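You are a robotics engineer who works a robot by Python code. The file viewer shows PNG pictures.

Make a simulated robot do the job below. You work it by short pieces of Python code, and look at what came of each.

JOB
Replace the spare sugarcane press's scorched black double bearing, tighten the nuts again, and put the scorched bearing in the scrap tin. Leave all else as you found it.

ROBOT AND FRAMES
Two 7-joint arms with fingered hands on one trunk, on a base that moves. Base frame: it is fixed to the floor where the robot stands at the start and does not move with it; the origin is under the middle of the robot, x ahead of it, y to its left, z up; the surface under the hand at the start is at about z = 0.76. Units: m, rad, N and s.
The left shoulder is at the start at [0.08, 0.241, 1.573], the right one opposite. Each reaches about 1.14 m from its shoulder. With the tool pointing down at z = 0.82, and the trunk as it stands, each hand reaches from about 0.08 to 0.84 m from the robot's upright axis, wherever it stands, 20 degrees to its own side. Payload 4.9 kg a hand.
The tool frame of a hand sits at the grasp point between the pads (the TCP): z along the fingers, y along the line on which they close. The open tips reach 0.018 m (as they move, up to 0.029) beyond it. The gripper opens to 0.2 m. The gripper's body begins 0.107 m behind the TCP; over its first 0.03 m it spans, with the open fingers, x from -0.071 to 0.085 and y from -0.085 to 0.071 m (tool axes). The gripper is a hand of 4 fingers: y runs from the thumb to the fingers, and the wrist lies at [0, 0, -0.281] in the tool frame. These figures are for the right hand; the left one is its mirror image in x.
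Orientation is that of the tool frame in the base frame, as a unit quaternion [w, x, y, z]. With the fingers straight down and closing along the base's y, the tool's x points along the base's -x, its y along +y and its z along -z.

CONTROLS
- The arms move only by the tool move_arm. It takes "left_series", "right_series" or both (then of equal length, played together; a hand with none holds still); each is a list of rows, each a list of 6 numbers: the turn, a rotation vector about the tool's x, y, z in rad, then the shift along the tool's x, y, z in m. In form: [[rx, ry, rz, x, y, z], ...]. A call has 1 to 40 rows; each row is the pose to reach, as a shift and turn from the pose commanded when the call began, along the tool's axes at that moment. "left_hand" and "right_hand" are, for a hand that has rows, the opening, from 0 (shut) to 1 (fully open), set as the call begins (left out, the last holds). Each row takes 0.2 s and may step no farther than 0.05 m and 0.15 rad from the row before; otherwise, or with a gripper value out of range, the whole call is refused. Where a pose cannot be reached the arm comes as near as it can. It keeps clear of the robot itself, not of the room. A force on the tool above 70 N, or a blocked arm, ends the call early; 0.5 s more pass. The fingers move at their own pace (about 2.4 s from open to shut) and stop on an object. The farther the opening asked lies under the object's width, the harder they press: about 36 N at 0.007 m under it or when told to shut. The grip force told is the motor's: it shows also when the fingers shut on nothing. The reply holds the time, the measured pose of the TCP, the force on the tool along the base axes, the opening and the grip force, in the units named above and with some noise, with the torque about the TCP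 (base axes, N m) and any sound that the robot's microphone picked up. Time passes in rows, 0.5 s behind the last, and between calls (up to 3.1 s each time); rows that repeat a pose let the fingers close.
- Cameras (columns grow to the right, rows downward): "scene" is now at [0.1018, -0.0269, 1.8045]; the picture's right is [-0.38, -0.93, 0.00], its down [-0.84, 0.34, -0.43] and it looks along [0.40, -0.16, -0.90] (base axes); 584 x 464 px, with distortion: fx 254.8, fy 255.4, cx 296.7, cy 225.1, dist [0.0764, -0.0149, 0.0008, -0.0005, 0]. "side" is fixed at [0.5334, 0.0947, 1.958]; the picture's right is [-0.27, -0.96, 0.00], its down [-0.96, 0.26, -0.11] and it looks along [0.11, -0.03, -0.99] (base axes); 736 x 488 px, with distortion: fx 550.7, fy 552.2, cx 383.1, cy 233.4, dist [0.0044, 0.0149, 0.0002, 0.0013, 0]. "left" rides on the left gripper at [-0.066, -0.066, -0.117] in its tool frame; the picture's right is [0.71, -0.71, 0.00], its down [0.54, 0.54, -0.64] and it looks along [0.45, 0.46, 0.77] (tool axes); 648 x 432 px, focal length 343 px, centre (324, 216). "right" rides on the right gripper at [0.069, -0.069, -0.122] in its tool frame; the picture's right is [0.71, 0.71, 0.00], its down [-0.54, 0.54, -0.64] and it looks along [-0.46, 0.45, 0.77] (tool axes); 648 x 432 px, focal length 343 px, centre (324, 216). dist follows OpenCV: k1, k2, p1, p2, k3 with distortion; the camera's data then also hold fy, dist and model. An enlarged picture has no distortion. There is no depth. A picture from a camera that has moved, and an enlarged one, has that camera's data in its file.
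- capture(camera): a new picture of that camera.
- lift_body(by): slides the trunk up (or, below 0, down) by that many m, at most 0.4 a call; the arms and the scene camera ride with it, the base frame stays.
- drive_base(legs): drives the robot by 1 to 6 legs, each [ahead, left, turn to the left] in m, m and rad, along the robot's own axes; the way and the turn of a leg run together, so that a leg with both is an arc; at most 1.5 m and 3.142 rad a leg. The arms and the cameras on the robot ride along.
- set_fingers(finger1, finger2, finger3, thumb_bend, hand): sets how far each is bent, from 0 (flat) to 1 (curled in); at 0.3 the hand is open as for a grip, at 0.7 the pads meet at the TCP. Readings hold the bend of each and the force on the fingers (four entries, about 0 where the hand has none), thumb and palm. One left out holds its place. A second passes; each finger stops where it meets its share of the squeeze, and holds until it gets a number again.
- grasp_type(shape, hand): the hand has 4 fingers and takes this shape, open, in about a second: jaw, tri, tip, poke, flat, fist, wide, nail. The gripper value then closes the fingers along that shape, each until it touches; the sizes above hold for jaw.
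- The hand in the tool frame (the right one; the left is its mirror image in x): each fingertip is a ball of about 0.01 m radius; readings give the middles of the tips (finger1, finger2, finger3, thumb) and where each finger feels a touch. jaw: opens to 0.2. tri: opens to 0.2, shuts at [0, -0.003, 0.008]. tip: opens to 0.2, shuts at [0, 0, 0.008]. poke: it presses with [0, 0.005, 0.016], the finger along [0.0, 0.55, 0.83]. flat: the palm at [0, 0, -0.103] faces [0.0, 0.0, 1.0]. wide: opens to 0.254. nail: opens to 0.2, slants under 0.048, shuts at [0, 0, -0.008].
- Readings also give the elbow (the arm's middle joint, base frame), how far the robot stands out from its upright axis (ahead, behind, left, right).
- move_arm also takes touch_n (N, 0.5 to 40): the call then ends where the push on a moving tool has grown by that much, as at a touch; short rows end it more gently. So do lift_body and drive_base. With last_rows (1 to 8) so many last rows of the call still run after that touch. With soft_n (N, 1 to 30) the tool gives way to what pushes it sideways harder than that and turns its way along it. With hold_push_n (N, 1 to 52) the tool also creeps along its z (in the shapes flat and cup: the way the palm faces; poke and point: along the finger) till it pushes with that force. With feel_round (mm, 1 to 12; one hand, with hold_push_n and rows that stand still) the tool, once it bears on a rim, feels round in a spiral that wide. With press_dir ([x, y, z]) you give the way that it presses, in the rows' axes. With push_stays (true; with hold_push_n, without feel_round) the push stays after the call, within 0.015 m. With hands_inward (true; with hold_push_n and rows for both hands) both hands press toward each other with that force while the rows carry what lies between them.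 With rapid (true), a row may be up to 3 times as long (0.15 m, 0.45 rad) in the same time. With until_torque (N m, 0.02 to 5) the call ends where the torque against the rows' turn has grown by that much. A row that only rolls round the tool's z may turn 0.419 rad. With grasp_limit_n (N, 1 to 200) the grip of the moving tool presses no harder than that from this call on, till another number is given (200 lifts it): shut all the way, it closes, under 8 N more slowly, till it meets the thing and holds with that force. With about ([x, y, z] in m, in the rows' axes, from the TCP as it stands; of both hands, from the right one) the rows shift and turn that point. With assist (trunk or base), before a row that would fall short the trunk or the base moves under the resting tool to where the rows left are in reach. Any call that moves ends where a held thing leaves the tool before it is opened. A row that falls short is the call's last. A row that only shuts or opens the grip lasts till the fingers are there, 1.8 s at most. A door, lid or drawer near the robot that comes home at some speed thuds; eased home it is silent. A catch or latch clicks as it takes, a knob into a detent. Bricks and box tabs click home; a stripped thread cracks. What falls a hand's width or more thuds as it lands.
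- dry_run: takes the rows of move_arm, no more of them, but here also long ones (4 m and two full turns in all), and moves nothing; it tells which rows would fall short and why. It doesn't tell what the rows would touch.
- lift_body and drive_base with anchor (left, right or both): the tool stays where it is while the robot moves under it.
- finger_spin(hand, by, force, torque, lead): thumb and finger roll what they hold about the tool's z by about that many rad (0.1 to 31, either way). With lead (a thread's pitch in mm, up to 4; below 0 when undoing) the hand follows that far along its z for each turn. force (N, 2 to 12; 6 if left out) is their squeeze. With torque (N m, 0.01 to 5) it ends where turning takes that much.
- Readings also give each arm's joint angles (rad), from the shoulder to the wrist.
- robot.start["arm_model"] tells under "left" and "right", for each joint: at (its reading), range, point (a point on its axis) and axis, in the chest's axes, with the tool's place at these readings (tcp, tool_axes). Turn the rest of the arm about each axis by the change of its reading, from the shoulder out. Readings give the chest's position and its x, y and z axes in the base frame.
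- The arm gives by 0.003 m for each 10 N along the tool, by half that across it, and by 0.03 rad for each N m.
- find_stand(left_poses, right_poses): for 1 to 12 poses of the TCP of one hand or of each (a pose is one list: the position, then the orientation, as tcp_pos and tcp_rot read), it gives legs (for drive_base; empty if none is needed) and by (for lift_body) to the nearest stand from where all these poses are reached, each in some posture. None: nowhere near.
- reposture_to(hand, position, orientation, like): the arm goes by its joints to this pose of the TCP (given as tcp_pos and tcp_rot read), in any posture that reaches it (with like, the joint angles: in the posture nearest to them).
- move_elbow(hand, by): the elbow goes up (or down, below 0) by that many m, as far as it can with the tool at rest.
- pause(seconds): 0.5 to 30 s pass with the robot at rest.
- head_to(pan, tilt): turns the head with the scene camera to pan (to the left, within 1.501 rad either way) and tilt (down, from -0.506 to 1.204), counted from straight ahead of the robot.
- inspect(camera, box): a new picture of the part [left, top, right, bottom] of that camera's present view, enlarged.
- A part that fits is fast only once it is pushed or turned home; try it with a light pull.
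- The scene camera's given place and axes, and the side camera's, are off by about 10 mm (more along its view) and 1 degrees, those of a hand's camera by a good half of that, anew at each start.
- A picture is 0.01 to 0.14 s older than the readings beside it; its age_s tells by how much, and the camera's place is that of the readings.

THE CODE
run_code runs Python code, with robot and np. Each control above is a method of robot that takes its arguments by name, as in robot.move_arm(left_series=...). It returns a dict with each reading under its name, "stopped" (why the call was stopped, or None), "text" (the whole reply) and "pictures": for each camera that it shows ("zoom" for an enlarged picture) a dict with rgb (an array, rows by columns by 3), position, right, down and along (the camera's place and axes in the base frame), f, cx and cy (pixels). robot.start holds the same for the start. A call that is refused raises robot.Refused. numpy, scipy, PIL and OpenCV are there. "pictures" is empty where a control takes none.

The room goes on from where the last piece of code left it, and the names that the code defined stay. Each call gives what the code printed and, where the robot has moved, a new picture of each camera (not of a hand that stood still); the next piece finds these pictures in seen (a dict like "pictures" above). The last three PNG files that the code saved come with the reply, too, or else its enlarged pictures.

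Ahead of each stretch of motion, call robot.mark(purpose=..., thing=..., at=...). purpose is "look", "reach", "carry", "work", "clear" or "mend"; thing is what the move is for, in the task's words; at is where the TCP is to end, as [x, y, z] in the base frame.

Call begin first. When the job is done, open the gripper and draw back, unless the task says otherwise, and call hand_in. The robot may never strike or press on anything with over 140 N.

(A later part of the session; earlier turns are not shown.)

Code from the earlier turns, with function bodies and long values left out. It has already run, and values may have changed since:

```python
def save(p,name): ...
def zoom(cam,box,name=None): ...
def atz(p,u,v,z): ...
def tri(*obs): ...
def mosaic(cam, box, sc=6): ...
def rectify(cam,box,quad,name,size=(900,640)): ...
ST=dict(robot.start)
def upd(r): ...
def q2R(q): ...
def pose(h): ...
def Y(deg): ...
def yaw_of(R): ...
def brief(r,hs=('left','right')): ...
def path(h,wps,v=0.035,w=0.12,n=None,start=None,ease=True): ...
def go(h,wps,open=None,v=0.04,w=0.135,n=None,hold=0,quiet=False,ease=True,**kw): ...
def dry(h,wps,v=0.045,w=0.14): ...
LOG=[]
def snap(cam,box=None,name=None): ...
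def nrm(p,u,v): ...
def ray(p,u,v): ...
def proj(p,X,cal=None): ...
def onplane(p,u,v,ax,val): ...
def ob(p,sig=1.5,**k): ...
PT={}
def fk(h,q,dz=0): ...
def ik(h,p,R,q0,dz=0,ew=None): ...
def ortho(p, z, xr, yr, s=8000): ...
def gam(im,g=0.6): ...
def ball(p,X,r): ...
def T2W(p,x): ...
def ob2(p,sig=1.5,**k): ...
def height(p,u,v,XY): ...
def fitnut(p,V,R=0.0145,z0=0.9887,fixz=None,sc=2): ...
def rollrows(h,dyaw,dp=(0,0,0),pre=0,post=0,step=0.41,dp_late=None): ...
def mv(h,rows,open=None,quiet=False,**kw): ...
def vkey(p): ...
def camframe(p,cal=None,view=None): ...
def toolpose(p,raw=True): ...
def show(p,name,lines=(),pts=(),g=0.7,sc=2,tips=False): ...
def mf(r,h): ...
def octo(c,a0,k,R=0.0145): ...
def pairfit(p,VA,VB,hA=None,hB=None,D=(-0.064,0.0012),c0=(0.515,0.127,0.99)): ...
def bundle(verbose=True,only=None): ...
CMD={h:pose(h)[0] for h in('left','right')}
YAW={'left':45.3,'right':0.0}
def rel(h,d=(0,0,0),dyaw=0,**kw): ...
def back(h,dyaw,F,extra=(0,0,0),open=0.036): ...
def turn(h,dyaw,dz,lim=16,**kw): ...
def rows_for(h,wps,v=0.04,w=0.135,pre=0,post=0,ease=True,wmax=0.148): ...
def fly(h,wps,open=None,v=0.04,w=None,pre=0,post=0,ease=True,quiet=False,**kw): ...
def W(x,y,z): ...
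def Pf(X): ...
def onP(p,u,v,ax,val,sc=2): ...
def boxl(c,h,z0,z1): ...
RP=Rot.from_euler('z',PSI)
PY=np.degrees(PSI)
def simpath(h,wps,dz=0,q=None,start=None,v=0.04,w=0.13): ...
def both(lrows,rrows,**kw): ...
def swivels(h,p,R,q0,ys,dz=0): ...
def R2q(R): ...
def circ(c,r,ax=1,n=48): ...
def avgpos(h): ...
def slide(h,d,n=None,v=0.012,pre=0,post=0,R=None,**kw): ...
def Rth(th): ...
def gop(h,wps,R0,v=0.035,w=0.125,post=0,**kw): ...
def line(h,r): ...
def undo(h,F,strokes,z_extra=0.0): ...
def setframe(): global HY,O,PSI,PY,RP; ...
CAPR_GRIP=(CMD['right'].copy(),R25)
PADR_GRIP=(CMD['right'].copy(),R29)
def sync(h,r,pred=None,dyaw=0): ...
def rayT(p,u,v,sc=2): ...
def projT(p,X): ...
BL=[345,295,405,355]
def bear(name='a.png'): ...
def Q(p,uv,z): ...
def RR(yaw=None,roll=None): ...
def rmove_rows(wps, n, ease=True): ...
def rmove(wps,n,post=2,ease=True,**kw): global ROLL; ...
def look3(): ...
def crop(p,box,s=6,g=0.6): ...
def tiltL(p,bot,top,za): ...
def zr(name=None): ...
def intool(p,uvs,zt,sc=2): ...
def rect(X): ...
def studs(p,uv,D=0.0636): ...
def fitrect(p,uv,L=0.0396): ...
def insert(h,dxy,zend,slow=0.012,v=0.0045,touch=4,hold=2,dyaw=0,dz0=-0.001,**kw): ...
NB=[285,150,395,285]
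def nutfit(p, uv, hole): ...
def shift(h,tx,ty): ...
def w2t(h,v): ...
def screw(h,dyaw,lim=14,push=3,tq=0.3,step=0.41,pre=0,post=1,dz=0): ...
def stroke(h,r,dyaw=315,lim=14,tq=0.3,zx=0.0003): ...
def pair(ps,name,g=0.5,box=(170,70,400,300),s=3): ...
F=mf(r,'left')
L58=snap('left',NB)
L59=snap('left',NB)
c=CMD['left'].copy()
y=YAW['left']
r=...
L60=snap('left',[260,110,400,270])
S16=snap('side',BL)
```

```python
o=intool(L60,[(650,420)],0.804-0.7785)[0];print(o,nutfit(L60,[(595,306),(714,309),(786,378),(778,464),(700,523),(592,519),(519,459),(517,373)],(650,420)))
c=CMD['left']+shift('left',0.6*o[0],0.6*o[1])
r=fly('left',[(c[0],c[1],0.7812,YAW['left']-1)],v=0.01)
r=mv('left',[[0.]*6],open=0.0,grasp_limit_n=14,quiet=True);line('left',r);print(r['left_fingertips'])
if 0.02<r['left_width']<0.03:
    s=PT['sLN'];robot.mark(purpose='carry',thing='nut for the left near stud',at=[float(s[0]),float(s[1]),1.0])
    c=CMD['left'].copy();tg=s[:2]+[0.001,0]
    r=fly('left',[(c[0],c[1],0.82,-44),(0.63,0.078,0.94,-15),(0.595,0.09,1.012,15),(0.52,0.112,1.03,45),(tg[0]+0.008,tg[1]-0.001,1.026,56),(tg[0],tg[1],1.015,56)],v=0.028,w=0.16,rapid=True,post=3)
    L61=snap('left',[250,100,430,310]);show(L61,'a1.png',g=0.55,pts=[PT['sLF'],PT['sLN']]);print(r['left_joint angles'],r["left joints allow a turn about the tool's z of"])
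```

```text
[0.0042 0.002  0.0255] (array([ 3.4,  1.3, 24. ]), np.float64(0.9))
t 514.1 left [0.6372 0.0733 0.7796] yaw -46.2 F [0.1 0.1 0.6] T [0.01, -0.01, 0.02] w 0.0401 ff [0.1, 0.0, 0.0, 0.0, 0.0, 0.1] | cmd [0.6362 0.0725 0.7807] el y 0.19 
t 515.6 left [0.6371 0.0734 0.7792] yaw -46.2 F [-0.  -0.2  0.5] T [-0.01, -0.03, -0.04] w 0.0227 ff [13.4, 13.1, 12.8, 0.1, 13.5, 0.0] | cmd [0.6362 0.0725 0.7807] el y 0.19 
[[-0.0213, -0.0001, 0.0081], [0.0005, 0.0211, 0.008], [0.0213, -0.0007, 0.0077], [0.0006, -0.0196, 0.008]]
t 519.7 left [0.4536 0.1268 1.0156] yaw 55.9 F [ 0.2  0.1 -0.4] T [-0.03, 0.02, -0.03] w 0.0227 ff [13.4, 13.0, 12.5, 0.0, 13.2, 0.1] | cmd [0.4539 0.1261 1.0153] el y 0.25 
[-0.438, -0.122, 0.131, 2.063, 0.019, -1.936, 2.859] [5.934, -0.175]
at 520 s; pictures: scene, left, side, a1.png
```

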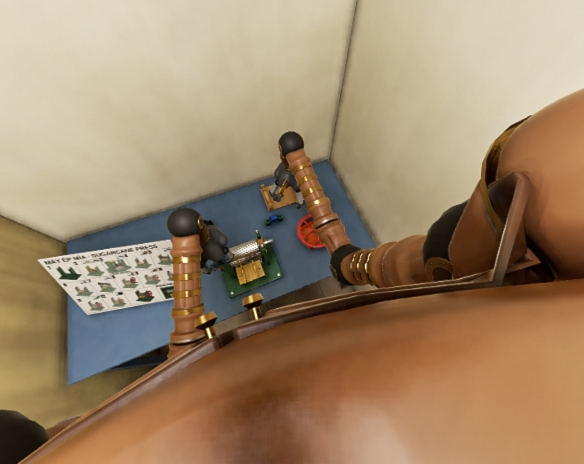

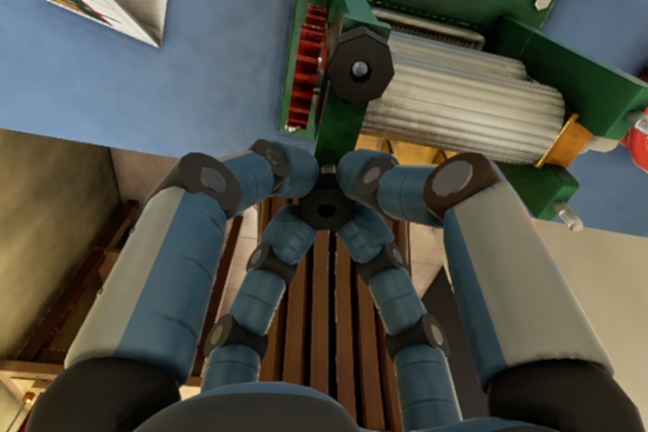

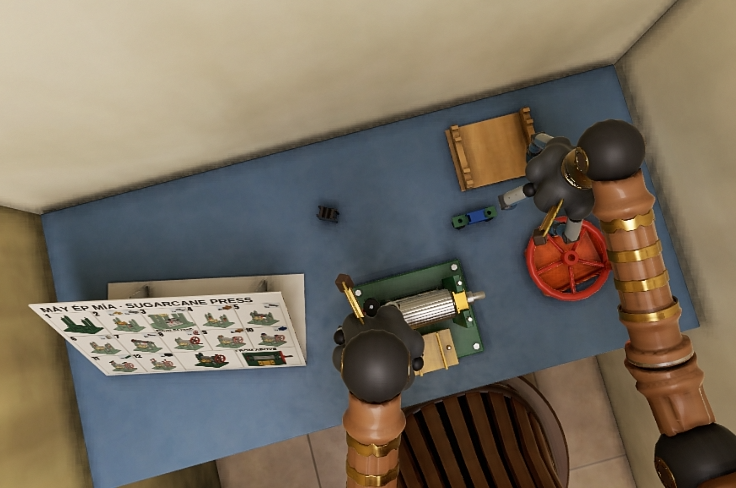

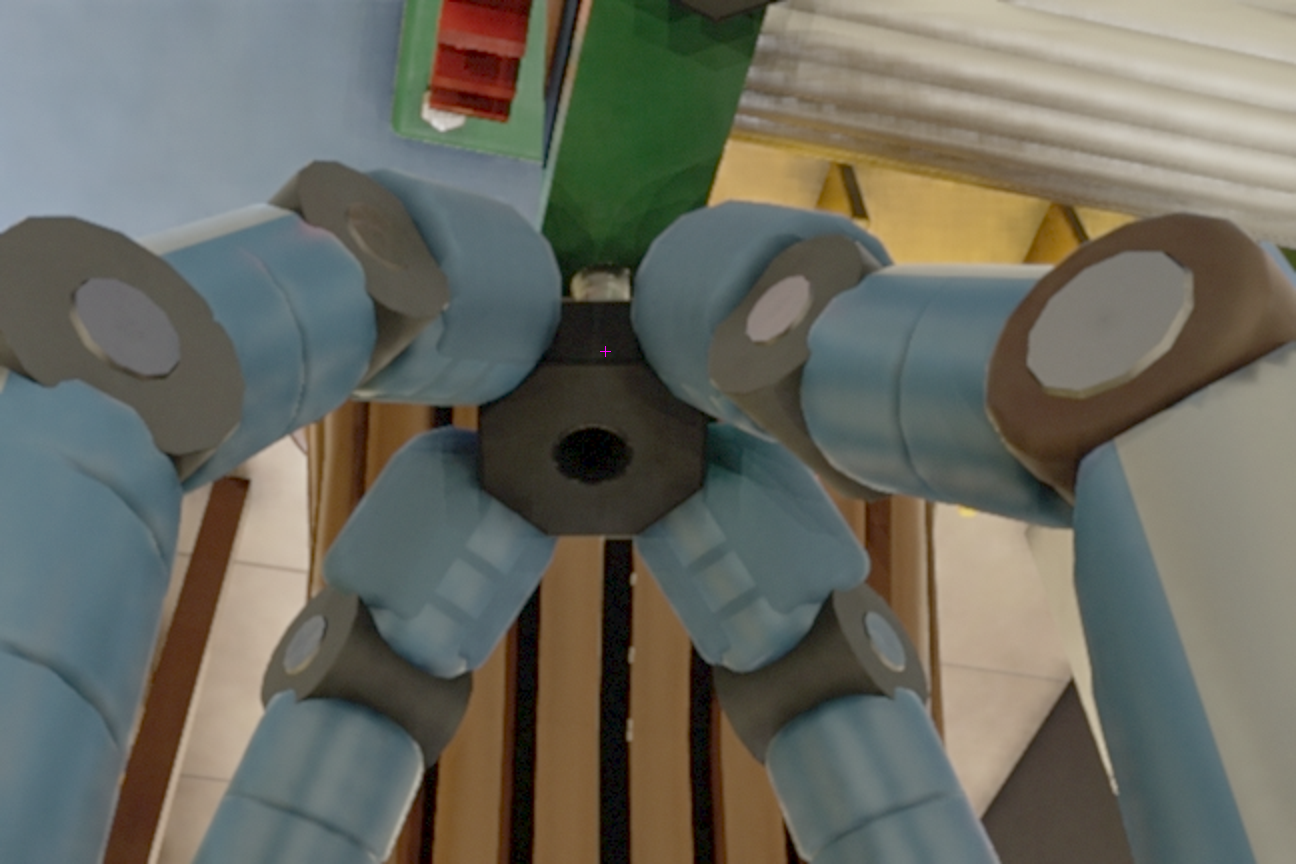

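```python
L62=snap('left',[320,20,400,110]);show(L62,'a1.png',g=0.6,sc=1)
print(nutfit(L61,[(543,363),(640,364),(706,420),(702,490),(637,536),(548,536),(482,486),(480,418)],(592,455)))
print((intool(L61,[(602,289)],1.0155-.977)*1000).round(1),avgpos('left'))
```

```text
(array([0. , 1.3, 1.4]), np.float64(-0.2))
[[ 1.4  0.4 38.5]] [0.4544 0.1271 1.0162]
at 520 s; pictures: a1.png
```

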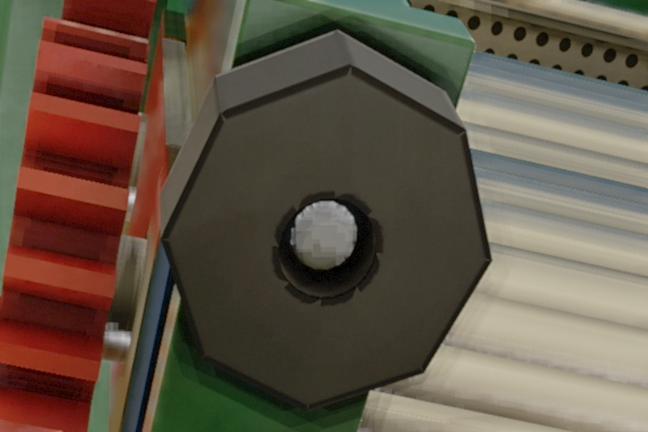

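```python
st=intool(L62,[(324,235)],1.0155-.991,sc=1)[0]-w2t('left',RP.apply([0.0636,0,0]));print(st)
e=0.7*((st[:2]+[0.0014,0.0004])/2-[0.0,0.0013]);print(e)
r=insert('left',shift('left',*e)[:2],0.994,slow=0.025,touch=6)
L63=snap('left',NB);show(L63,'a1.png',g=0.55,sc=1)
```

```text
[0.0022 0.0017 0.0245]
[ 0.0013 -0.0002]
t 521.6 left [0.4528 0.1285 1.0102] yaw 55.7 F [0.2 0.1 0.5] T [0.04, 0.01, -0.02] w 0.0233 ff [13.4, 13.8, 13.4, 0.0, 13.8, 0.0] | cmd [0.4537 0.1289 1.0104] el y 0.26 STOP stopped in row 7 (left hand): the force on the tool changed by as much as was asked; the c
at 522 s; pictures: scene, left, side, a1.png
```

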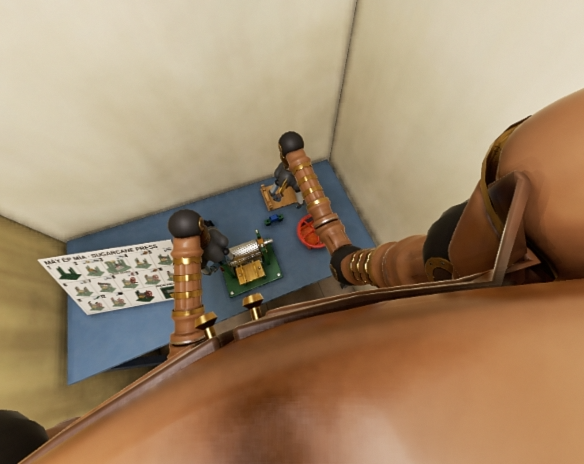

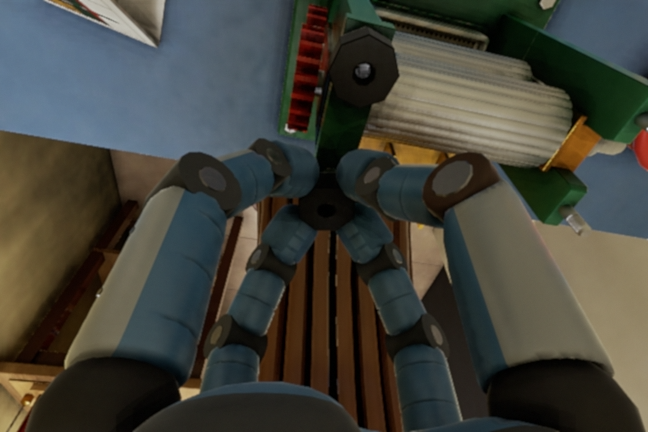

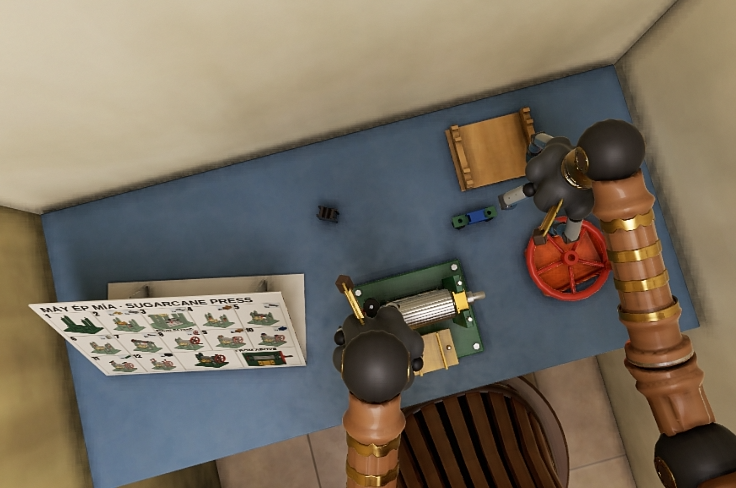

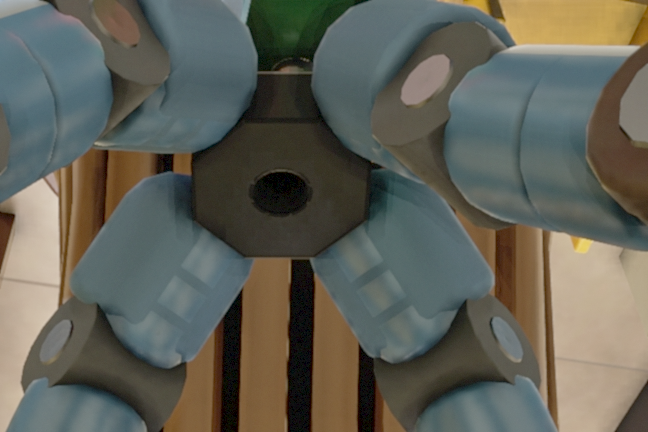

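```python
L64=snap('left',[320,20,400,110]);show(L64,'a1.png',g=0.6,sc=1)
print(intool(L63,[(281,192)],0.0014,sc=1),intool(L63,[(295,79)],1.0098-.977,sc=1))
```

```text
[[-0.0002  0.0009  0.0014]] [[ 0.0017 -0.0009  0.0328]]
at 522 s; pictures: a1.png
```

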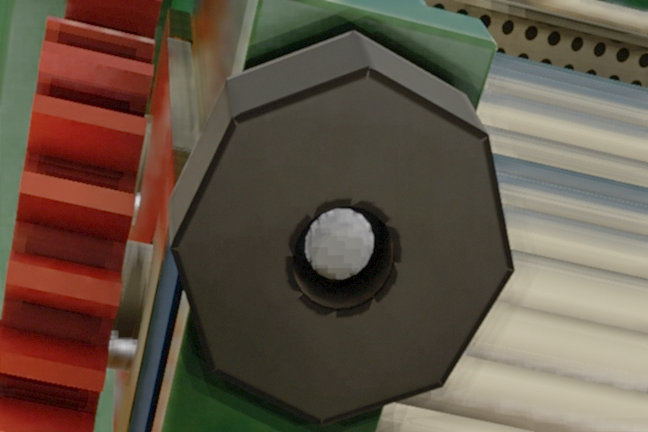

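```python
st=intool(L64,[(340,243)],1.0092-.991,sc=1)[0]-w2t('left',RP.apply([0.0636,0,0]));print(st)
e=((st[:2]+[0.0017,-0.0009])/2-[-0.0002,0.0009])*0.85;print(e,shift('left',*e))
r=insert('left',shift('left',*e)[:2],0.994,slow=0.025,touch=6,dz0=0.0,hold=2)
L65=snap('left',NB);show(L65,'a1.png',g=0.55,sc=1)
```

```text
[0.002  0.0001 0.0182]
[ 0.0017 -0.0011] [-0.0001 -0.0021  0.    ]
t 524.0 left [0.4527 0.1246 0.9999] yaw 55.7 F [-0.7 -2.4  0.2] T [-0.05, 0.03, 0.02] w 0.0233 ff [12.4, 12.6, 14.3, 0.0, 12.8, 0.0] | cmd [0.4529 0.1261 0.9998] el y 0.25 STOP stopped in row 10 (left hand): the force on the tool changed by as much as was asked; the
at 524 s; pictures: scene, left, side, a1.png
```

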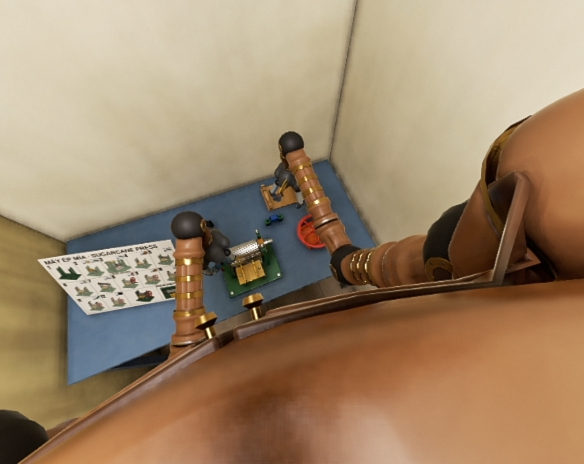

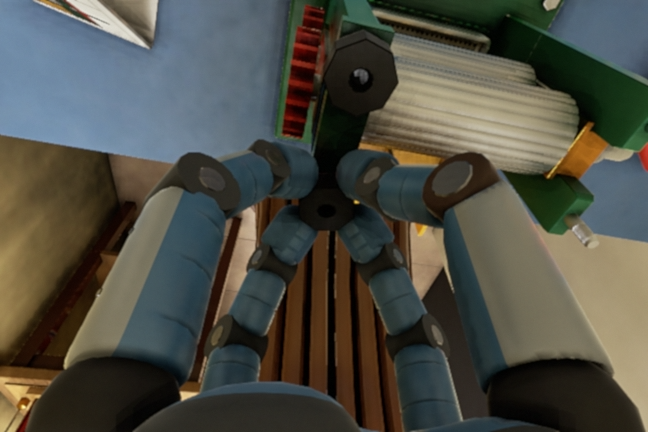

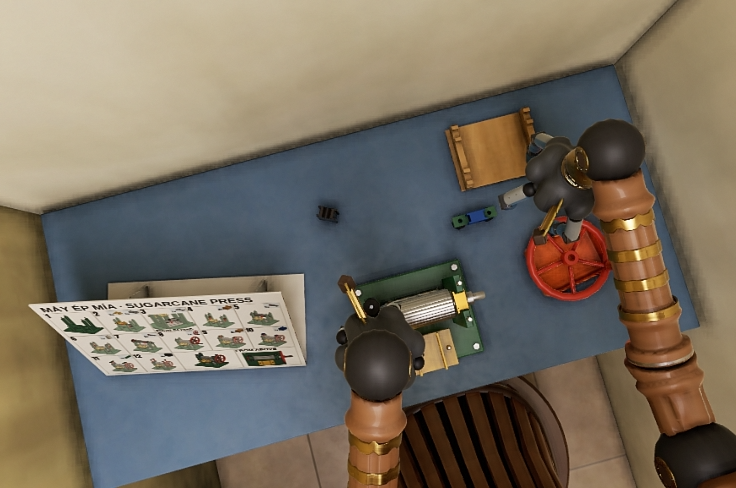

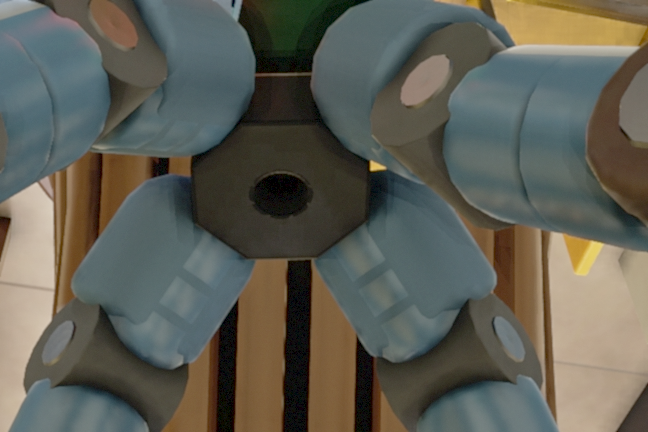

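```python
robot.mark(purpose='work',thing='nut for the left near stud',at=[0.4527,0.1257,0.997])
r=screw('left',-315)
def stroke2(h,r,dyaw=315,zx=0.0005,lim=14,tq=0.3,step=0.41,dz=-0.0011,pre=2):
    F=mf(r,h);r=back(h,dyaw,F,extra=(0,0,zx));assert r['stopped'] is None,r['stopped']
    return screw(h,-dyaw,lim=lim,tq=tq,pre=pre,push=0,step=step,dz=dz)
for i in range(2):
    if not r['stopped']: r=stroke2('left',r,zx=0.0005)
L66=snap('left',NB);pair([LOG[39],L66],'a1.png')
```

```text
t 529.0 left [0.4538 0.1256 0.9991] yaw -259.9 F [-2.1 -3.   1.1] T [0.0, 0.01, 0.05] w 0.0232 ff [12.2, 13.8, 14.5, 0.0, 11.8, 0.0] | cmd [0.4534 0.1263 0.9981] el y 0.27 
   turned -315.6
t 538.0 left [0.4542 0.127  0.9956] yaw -259.6 F [-0.1  1.8 -0.1] T [0.04, -0.04, 0.01] w 0.0237 ff [12.5, 12.9, 12.7, 0.0, 12.6, 0.0] | cmd [0.4535 0.1268 0.9958] el y 0.27 
   turned -314.9
t 547.6 left [0.4531 0.1259 0.9959] yaw -259.9 F [-0.6 -1.6 -0.6] T [-0.02, 0.01, 0.01] w 0.0233 ff [11.3, 14.8, 12.7, 0.0, 13.9, 0.0] | cmd [0.4533 0.1267 0.9959] el y 0.27 
   turned -315.3
at 548 s; pictures: scene, left, side, a1.png
```

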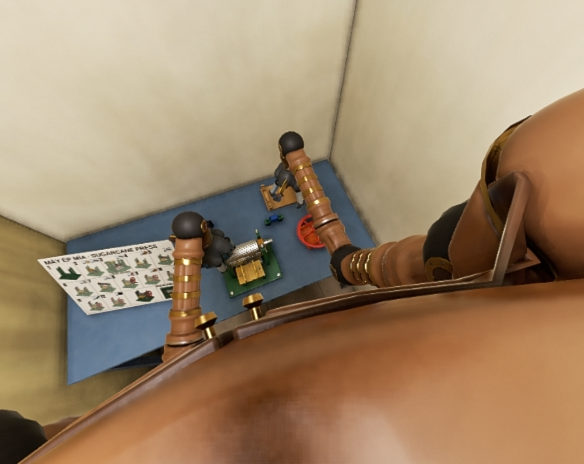

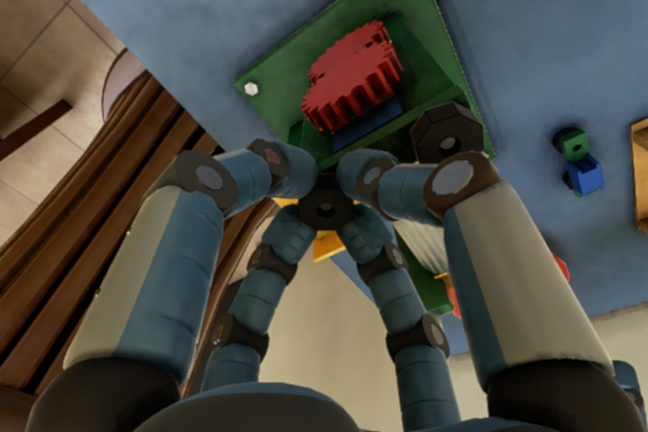

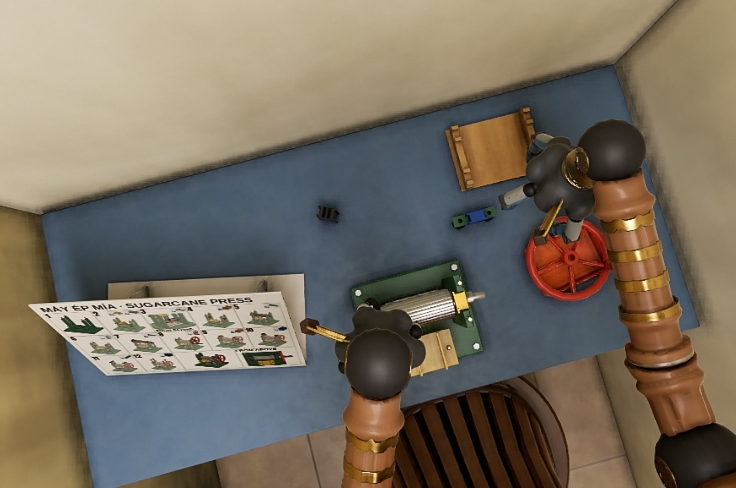

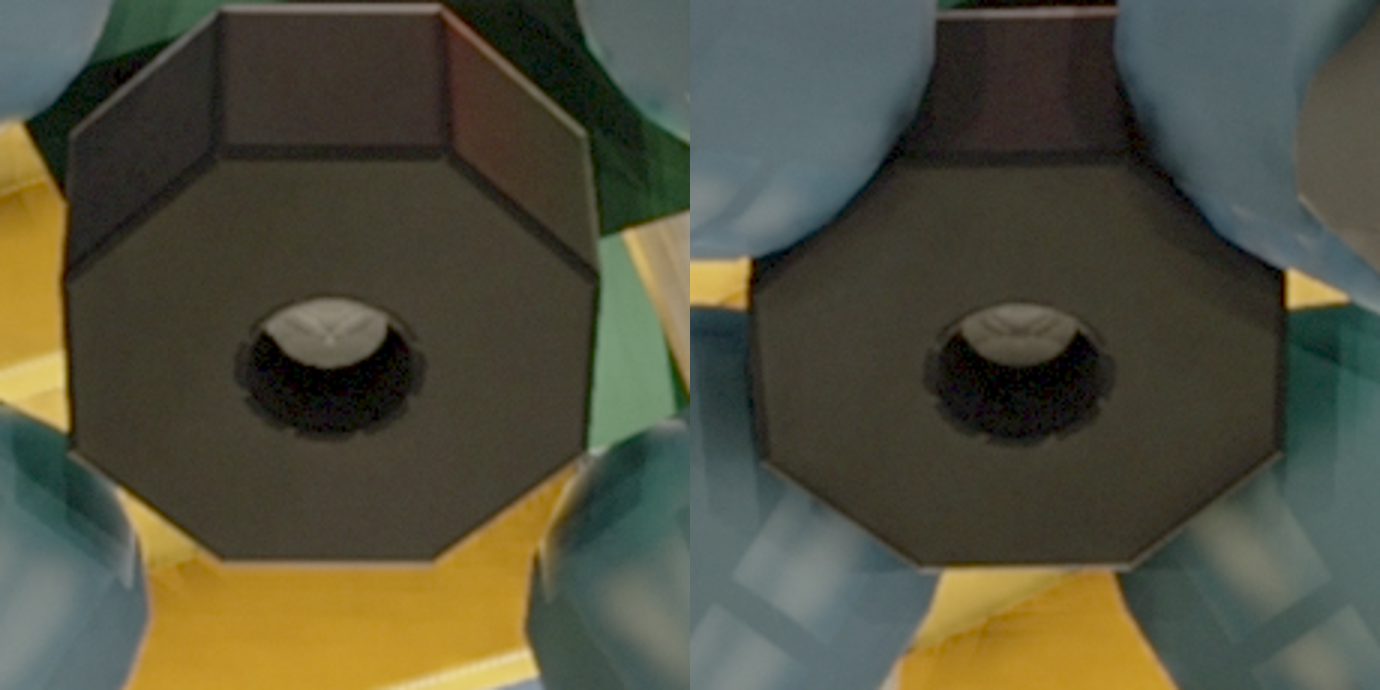

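```python
def tighten(h,r,backdeg=270,fast=165,tq=0.52,lim=36,zx=0.0013):
    F=mf(r,h);r=back(h,backdeg,F,extra=(0,0,zx));assert r['stopped'] is None,r['stopped']
    a=np.r_[0,0,np.linspace(0,np.radians(fast),int(np.ceil(np.radians(fast)/0.38))+1)[1:]]
    a=np.r_[a,a[-1]+0.2];a=np.r_[a,np.arange(a[-1]+0.1,np.radians(backdeg),0.1)]
    rows=[[0,0,float(t),0,0,float(t/(2*np.pi)*0.00125)] for t in a][:39];rows.append(rows[-1])
    y0=YAW[h];j0=ST[h+'_joint angles'][6]
    r=mv(h,rows,open=0.0,grasp_limit_n=lim,until_torque=tq,quiet=True)
    sync(h,r,None,np.degrees(r[h+'_joint angles'][6]-j0));line(h,r);print('   turned %.1f'%(YAW[h]-y0));return r
r=tighten('left',r)
L67=snap('left',NB);pair([LOG[39],L67],'a1.png');print(r['left_fingertips'])
```

```text
t 557.9 left [0.4514 0.1265 0.9959] yaw -213.2 F [-3.1  0.3 -0.1] T [0.0, -0.05, 0.5] w 0.0246 ff [33.5, 36.1, 37.8, 0.0, 35.8, 0.0] | cmd [0.452  0.1274 0.9957] el y 0.27 STOP stopped in row 20 (left hand): the torque grew by the amount asked; the commanded pose is 
   turned -223.6
[[-0.0189, 0.0008, 0.007], [0.0015, 0.0203, 0.0076], [0.0193, -0.0003, 0.0086], [0.0002, -0.0204, 0.0064]]
at 558 s; pictures: scene, left, side, a1.png
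```

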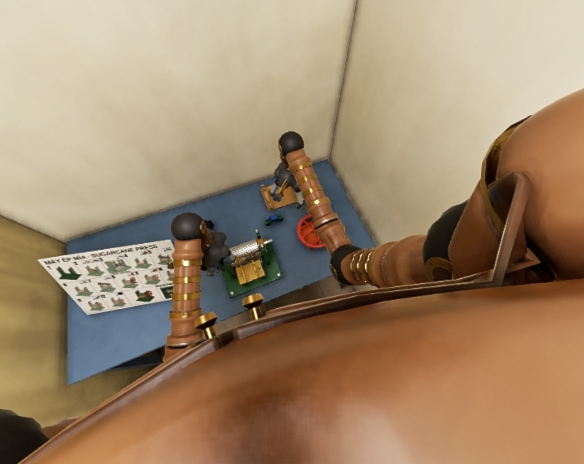

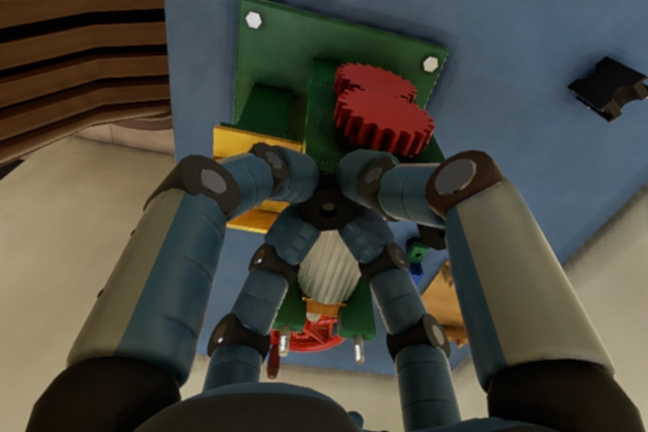

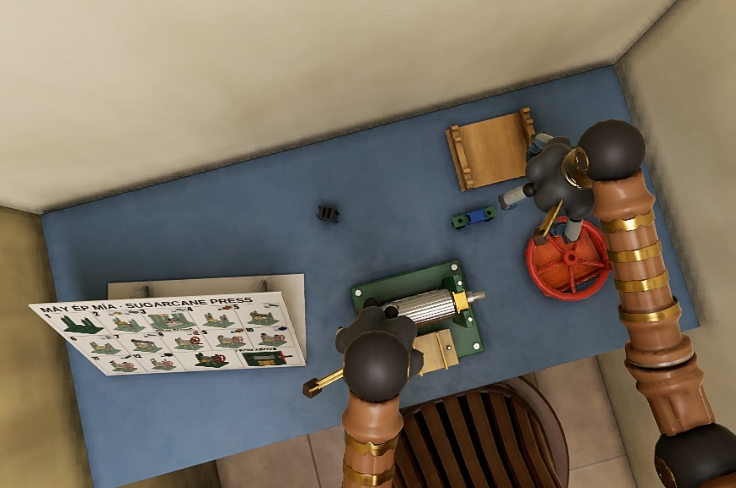

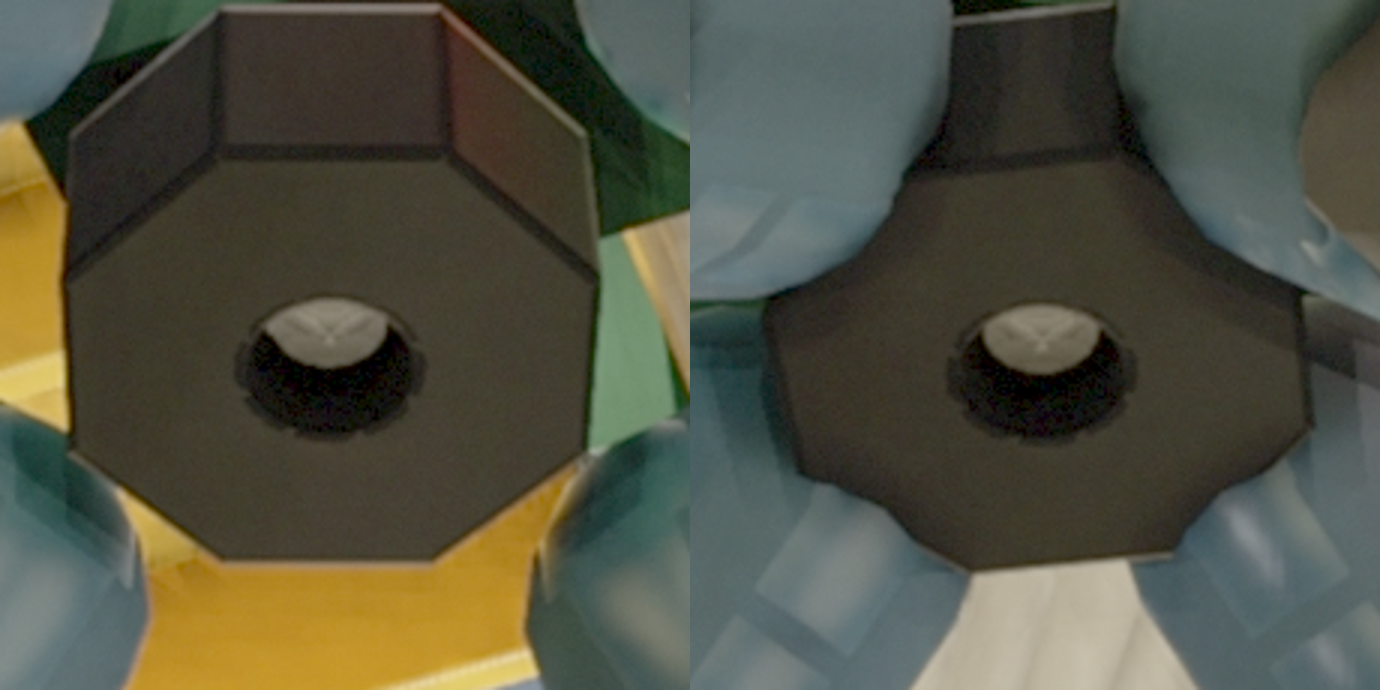

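```python
robot.mark(purpose='reach',thing='right blue pad',at=[0.6345,-0.1308,0.8135])
r=upd(robot.grasp_type(shape='tip',hand='right'))
c=CMD['left'].copy();y=YAW['left']
lr,XL=rows_for('left',[(c[0],c[1],1.012,y),(c[0]+0.025,c[1]+0.002,1.028,y+8),(0.60,0.14,1.025,-160),(0.70,0.162,0.99,-125),(0.72,0.166,0.96,-117.3)],v=0.028,pre=2)
rr,XR=rows_for('right',[(0.633,-0.15,0.91,-90),(0.6345,-0.1308,0.865,-90),(0.6345,-0.1308,0.836,-89.9)],v=0.016,post=2)
print(len(lr),len(rr))
r=both(lr,rr,left_hand=0.04/0.2,right_hand=0.04/0.2)
sync('left',r,XL[:3],XL[3]-YAW['left']);sync('right',r,XR[:3],XR[3]-YAW['right']);line('left',r);line('right',r)
PBR=[228,110,398,280]
R30=snap('right',PBR);show(R30,'a1.png',g=0.6)
S17=snap('side',[340,265,500,370]);show(S17,'a2.png',g=0.7)
show(PADR_GRIP[1],'a3.png',g=0.6);print(PADR_GRIP[0],CAPR_GRIP[0])
```

```text
17 15
t 562.7 left [0.7191 0.1621 0.9595] yaw -117.5 F [-0.6 -0.5  0.3] T [-0.01, 0.01, 0.01] w 0.0398 ff [0.0, 0.0, 0.0, 0.0, 0.0, 0.0] | cmd [0.7194 0.1647 0.96  ] el y 0.15 
t 562.7 right [ 0.636  -0.1314  0.8341] yaw -89.9 F [ 0.2 -0.5 -0.1] T [-0.03, 0.01, -0.03] w 0.0389 ff [0.1, 0.0, 0.1, 0.1, 0.0, 0.1] | cmd [ 0.6352 -0.1309  0.8354] el y -0.21 
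[ 0.4828 -0.0313  0.9706] [ 0.4831 -0.0317  0.9813]
at 563 s; pictures: scene, right, left, side, a1.png, a2.png, a3.png
```

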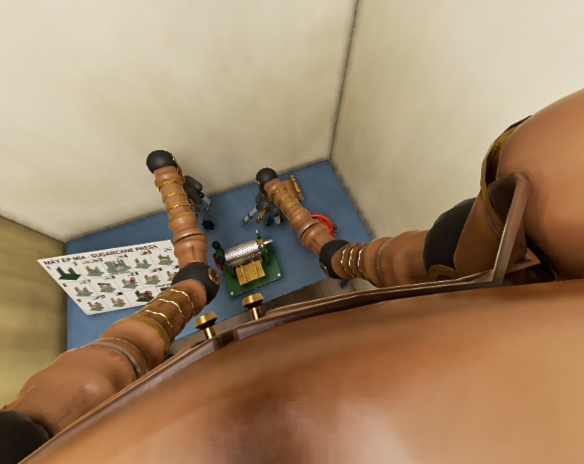

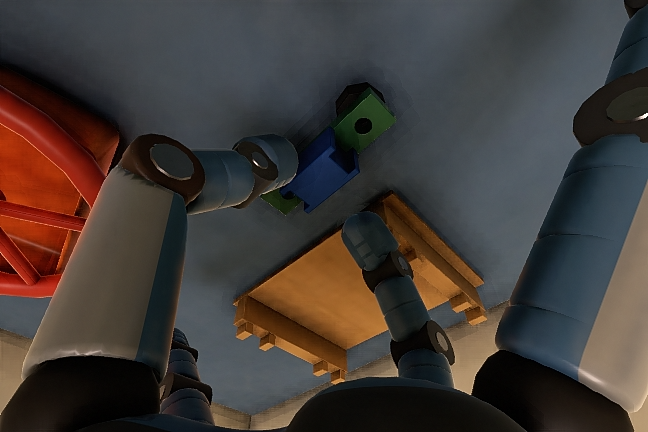

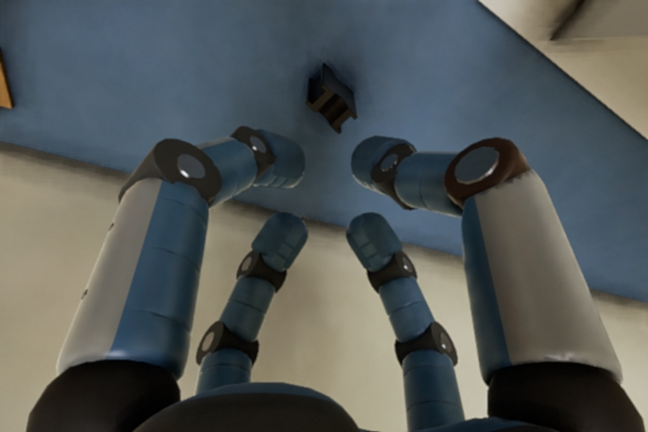

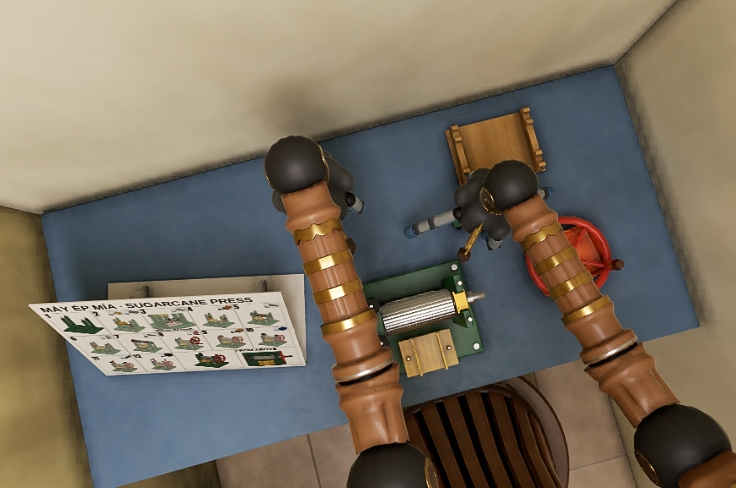

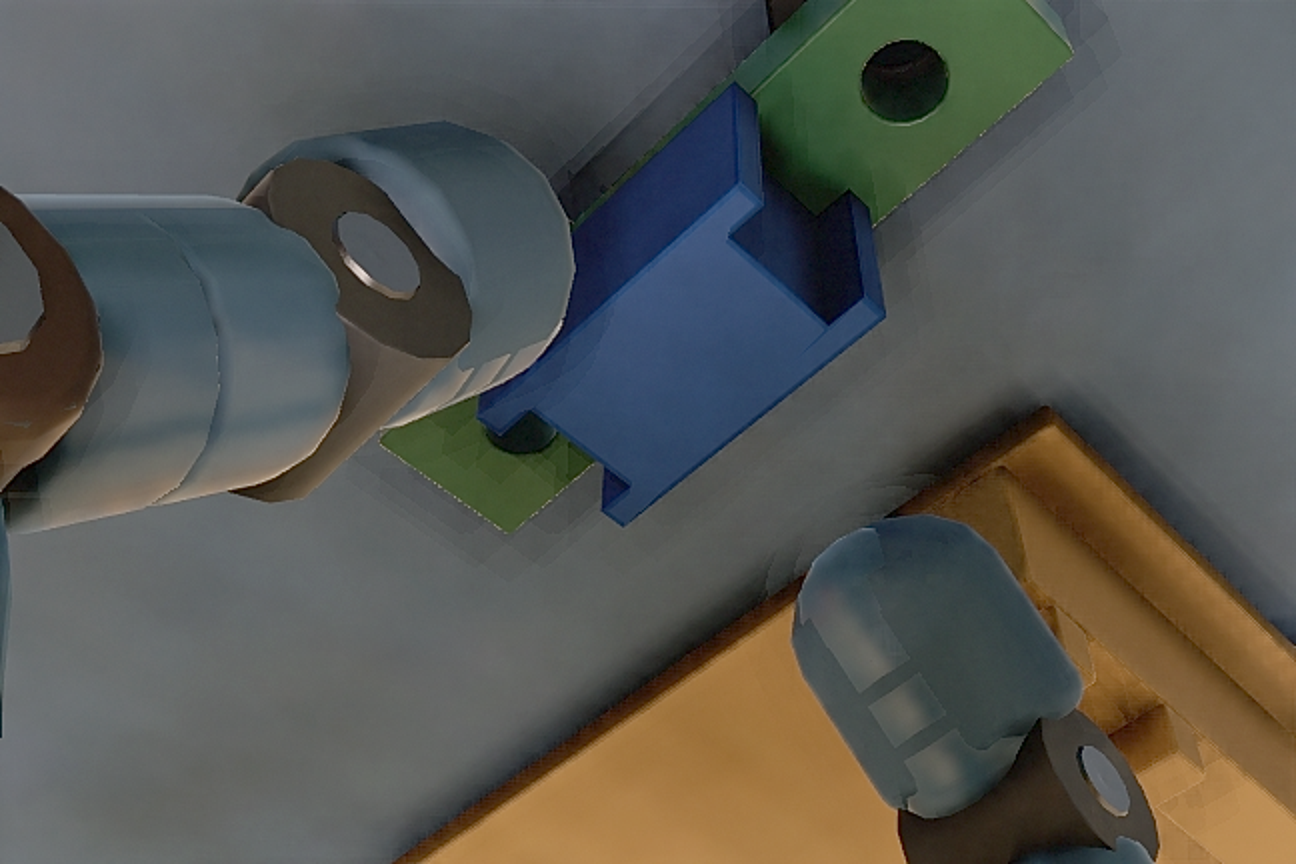

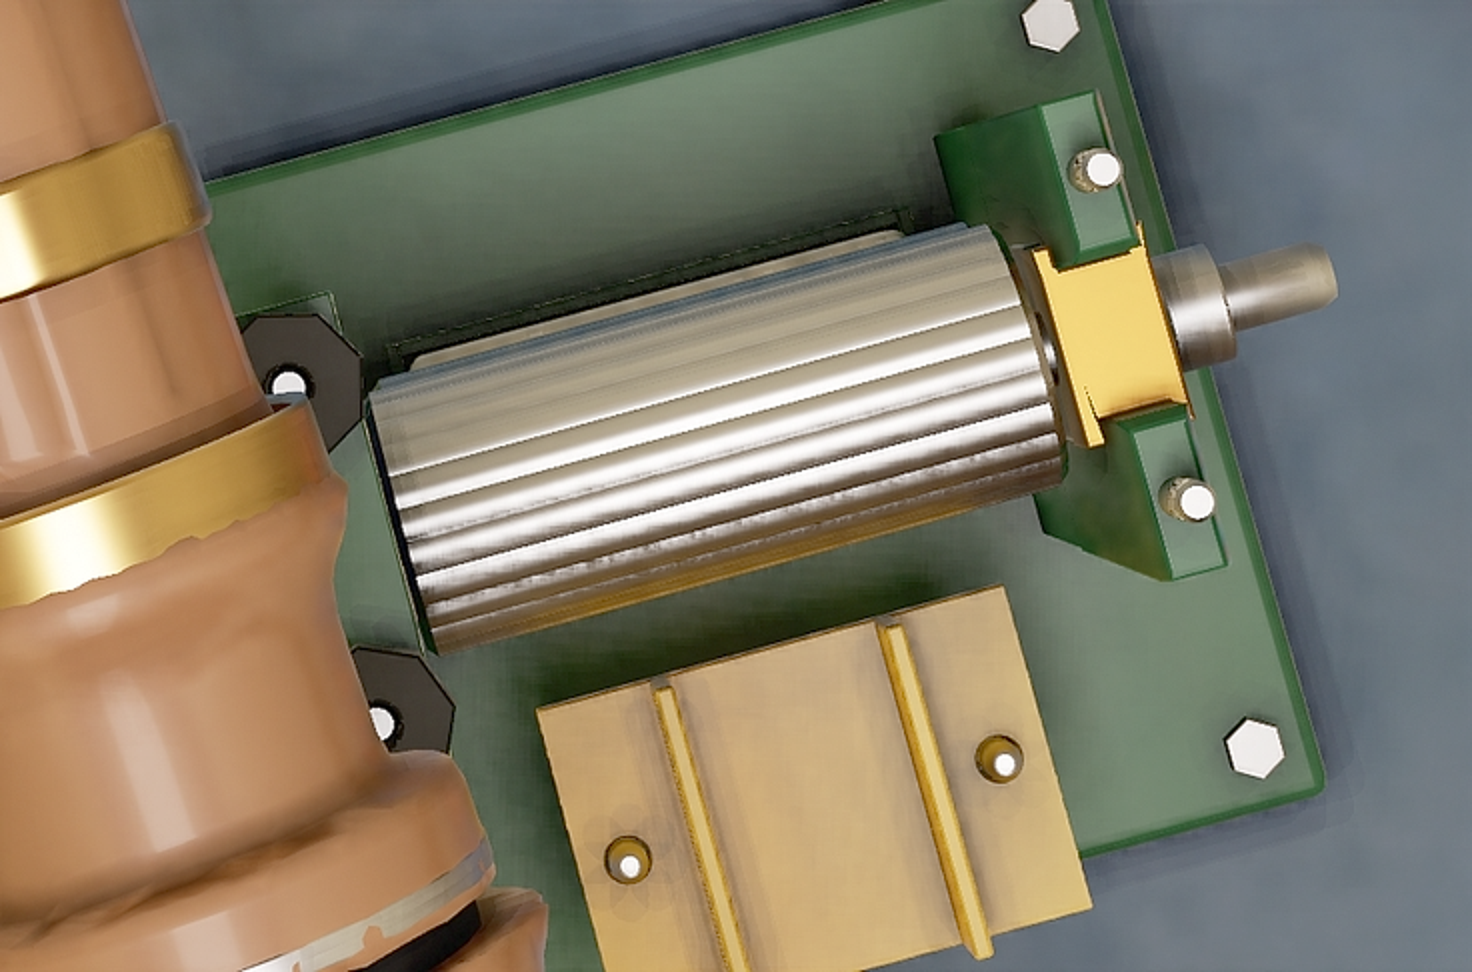

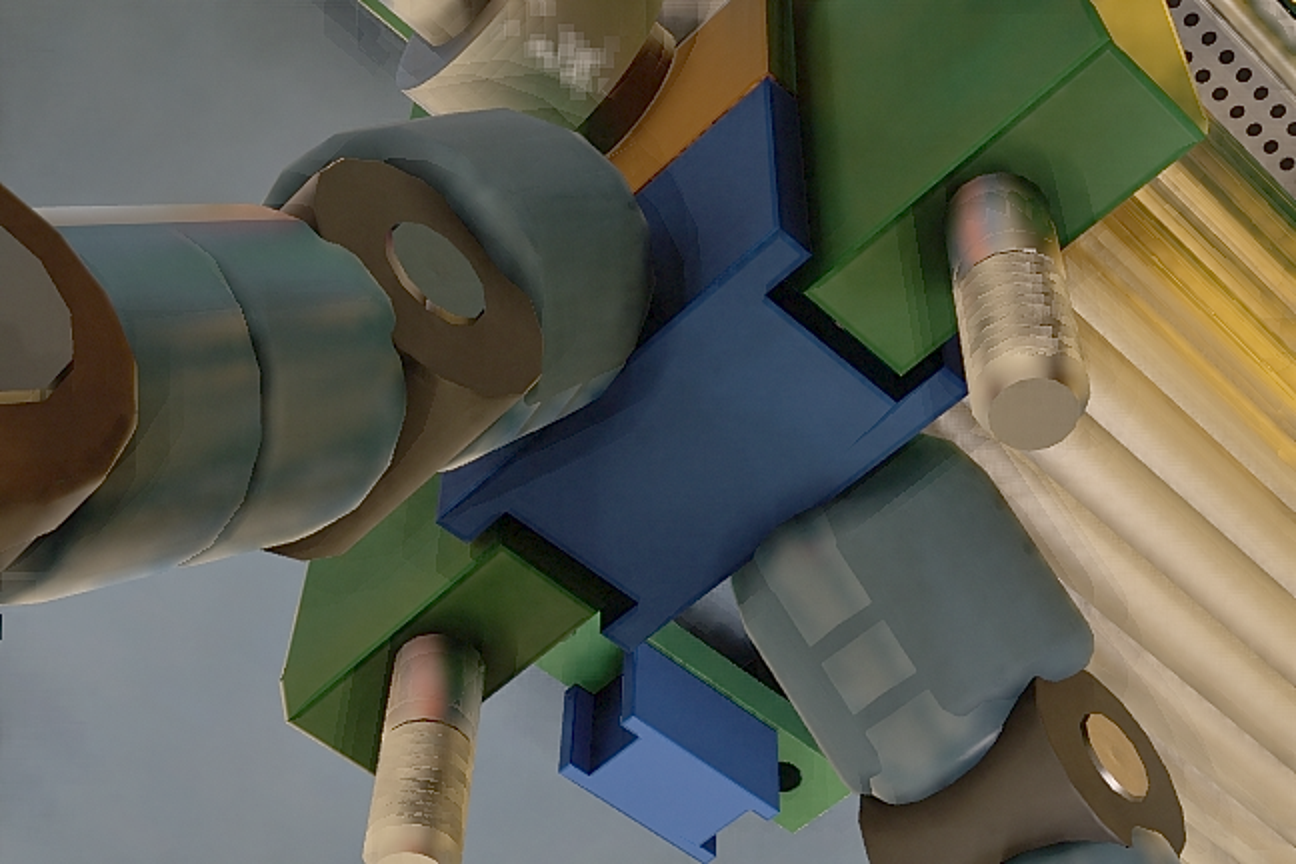

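```python
pc=[(886,315),(741,182),(476,416),(624,527)]
print(fitrect(R30,pc),rect(intool(R30,pc,0.8345-0.8095)))
pr=[(966,394),(780,228),(436,520),(628,652)];print('ref',fitrect(PADR_GRIP[1],pr))
o=intool(R30,pc,0.025).mean(0)
c=CMD['right']+shift('right',0.6*o[0],0.6*o[1])
r=fly('right',[(c[0],c[1],0.8138)],v=0.01)
r=mv('right',[[0.]*6],open=0.0,grasp_limit_n=10,quiet=True);line('right',r);print(r['right_fingertips'])
R31=snap('right',PBR);show(R31,'a1.png',g=0.6)
if 0.017<r['right_width']<0.023:
    robot.mark(purpose='carry',thing='right blue pad',at=[0.4828,-0.0315,0.9705])
    c=CMD['right'].copy()
    r=fly('right',[(c[0],c[1],0.84,-89.8),(0.633,-0.128,0.93,-80),(0.612,-0.11,1.005,-48),(0.55,-0.06,1.028,-10),(0.49,-0.034,1.024,PY),(0.4828,-0.0315,1.004,PY)],v=0.03,w=0.16,rapid=True,post=3)
    R32=snap('right',PBR);show(R32,'a2.png',g=0.6)
```

```text
('c', array([ 0.4, -1.6, 21.6]), 'len', np.float64(39.6), 'wid', np.float64(21.6), 'ang', np.float64(-179.7)) ('c', array([-1.3, -0.1, 25. ]), 'len', np.float64(40.5), 'wid', np.float64(22.1), 'ang', np.float64(-179.7))
ref ('c', array([-0.3,  0.7,  5.4]), 'len', np.float64(39.6), 'wid', np.float64(21.6), 'ang', np.float64(-179.9))
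t 563.9 right [ 0.6363 -0.1333  0.8121] yaw -89.9 F [ 0.2 -0.2  0.5] T [-0.04, -0.03, -0.01] w 0.0389 ff [0.0, 0.0, 0.0, 0.0, 0.0, 0.0] | cmd [ 0.6356 -0.1319  0.8135] el y -0.21 
t 565.2 right [ 0.6363 -0.1323  0.8129] yaw -89.9 F [-0.2 -0.1  0.2] T [0.01, 0.01, 0.0] w 0.0184 ff [0.0, 8.3, 0.0, 0.0, 8.3, 0.0] | cmd [ 0.6356 -0.1319  0.8135] el y -0.21 
[[0.1407, -0.0005, -0.009], [0.0001, 0.0168, 0.0085], [-0.1418, 0.0, -0.0087], [-0.0008, -0.0185, 0.0084]]
t 569.2 right [ 0.4822 -0.0331  1.005 ] yaw -0.6 F [ 0.2  0.  -0.5] T [-0.02, -0.02, -0.04] w 0.0181 ff [0.1, 8.7, 0.0, 0.1, 8.7, 0.0] | cmd [ 0.4827 -0.0318  1.0043] el y -0.22
at 569 s; pictures: scene, right, side, a1.png, a2.png
```

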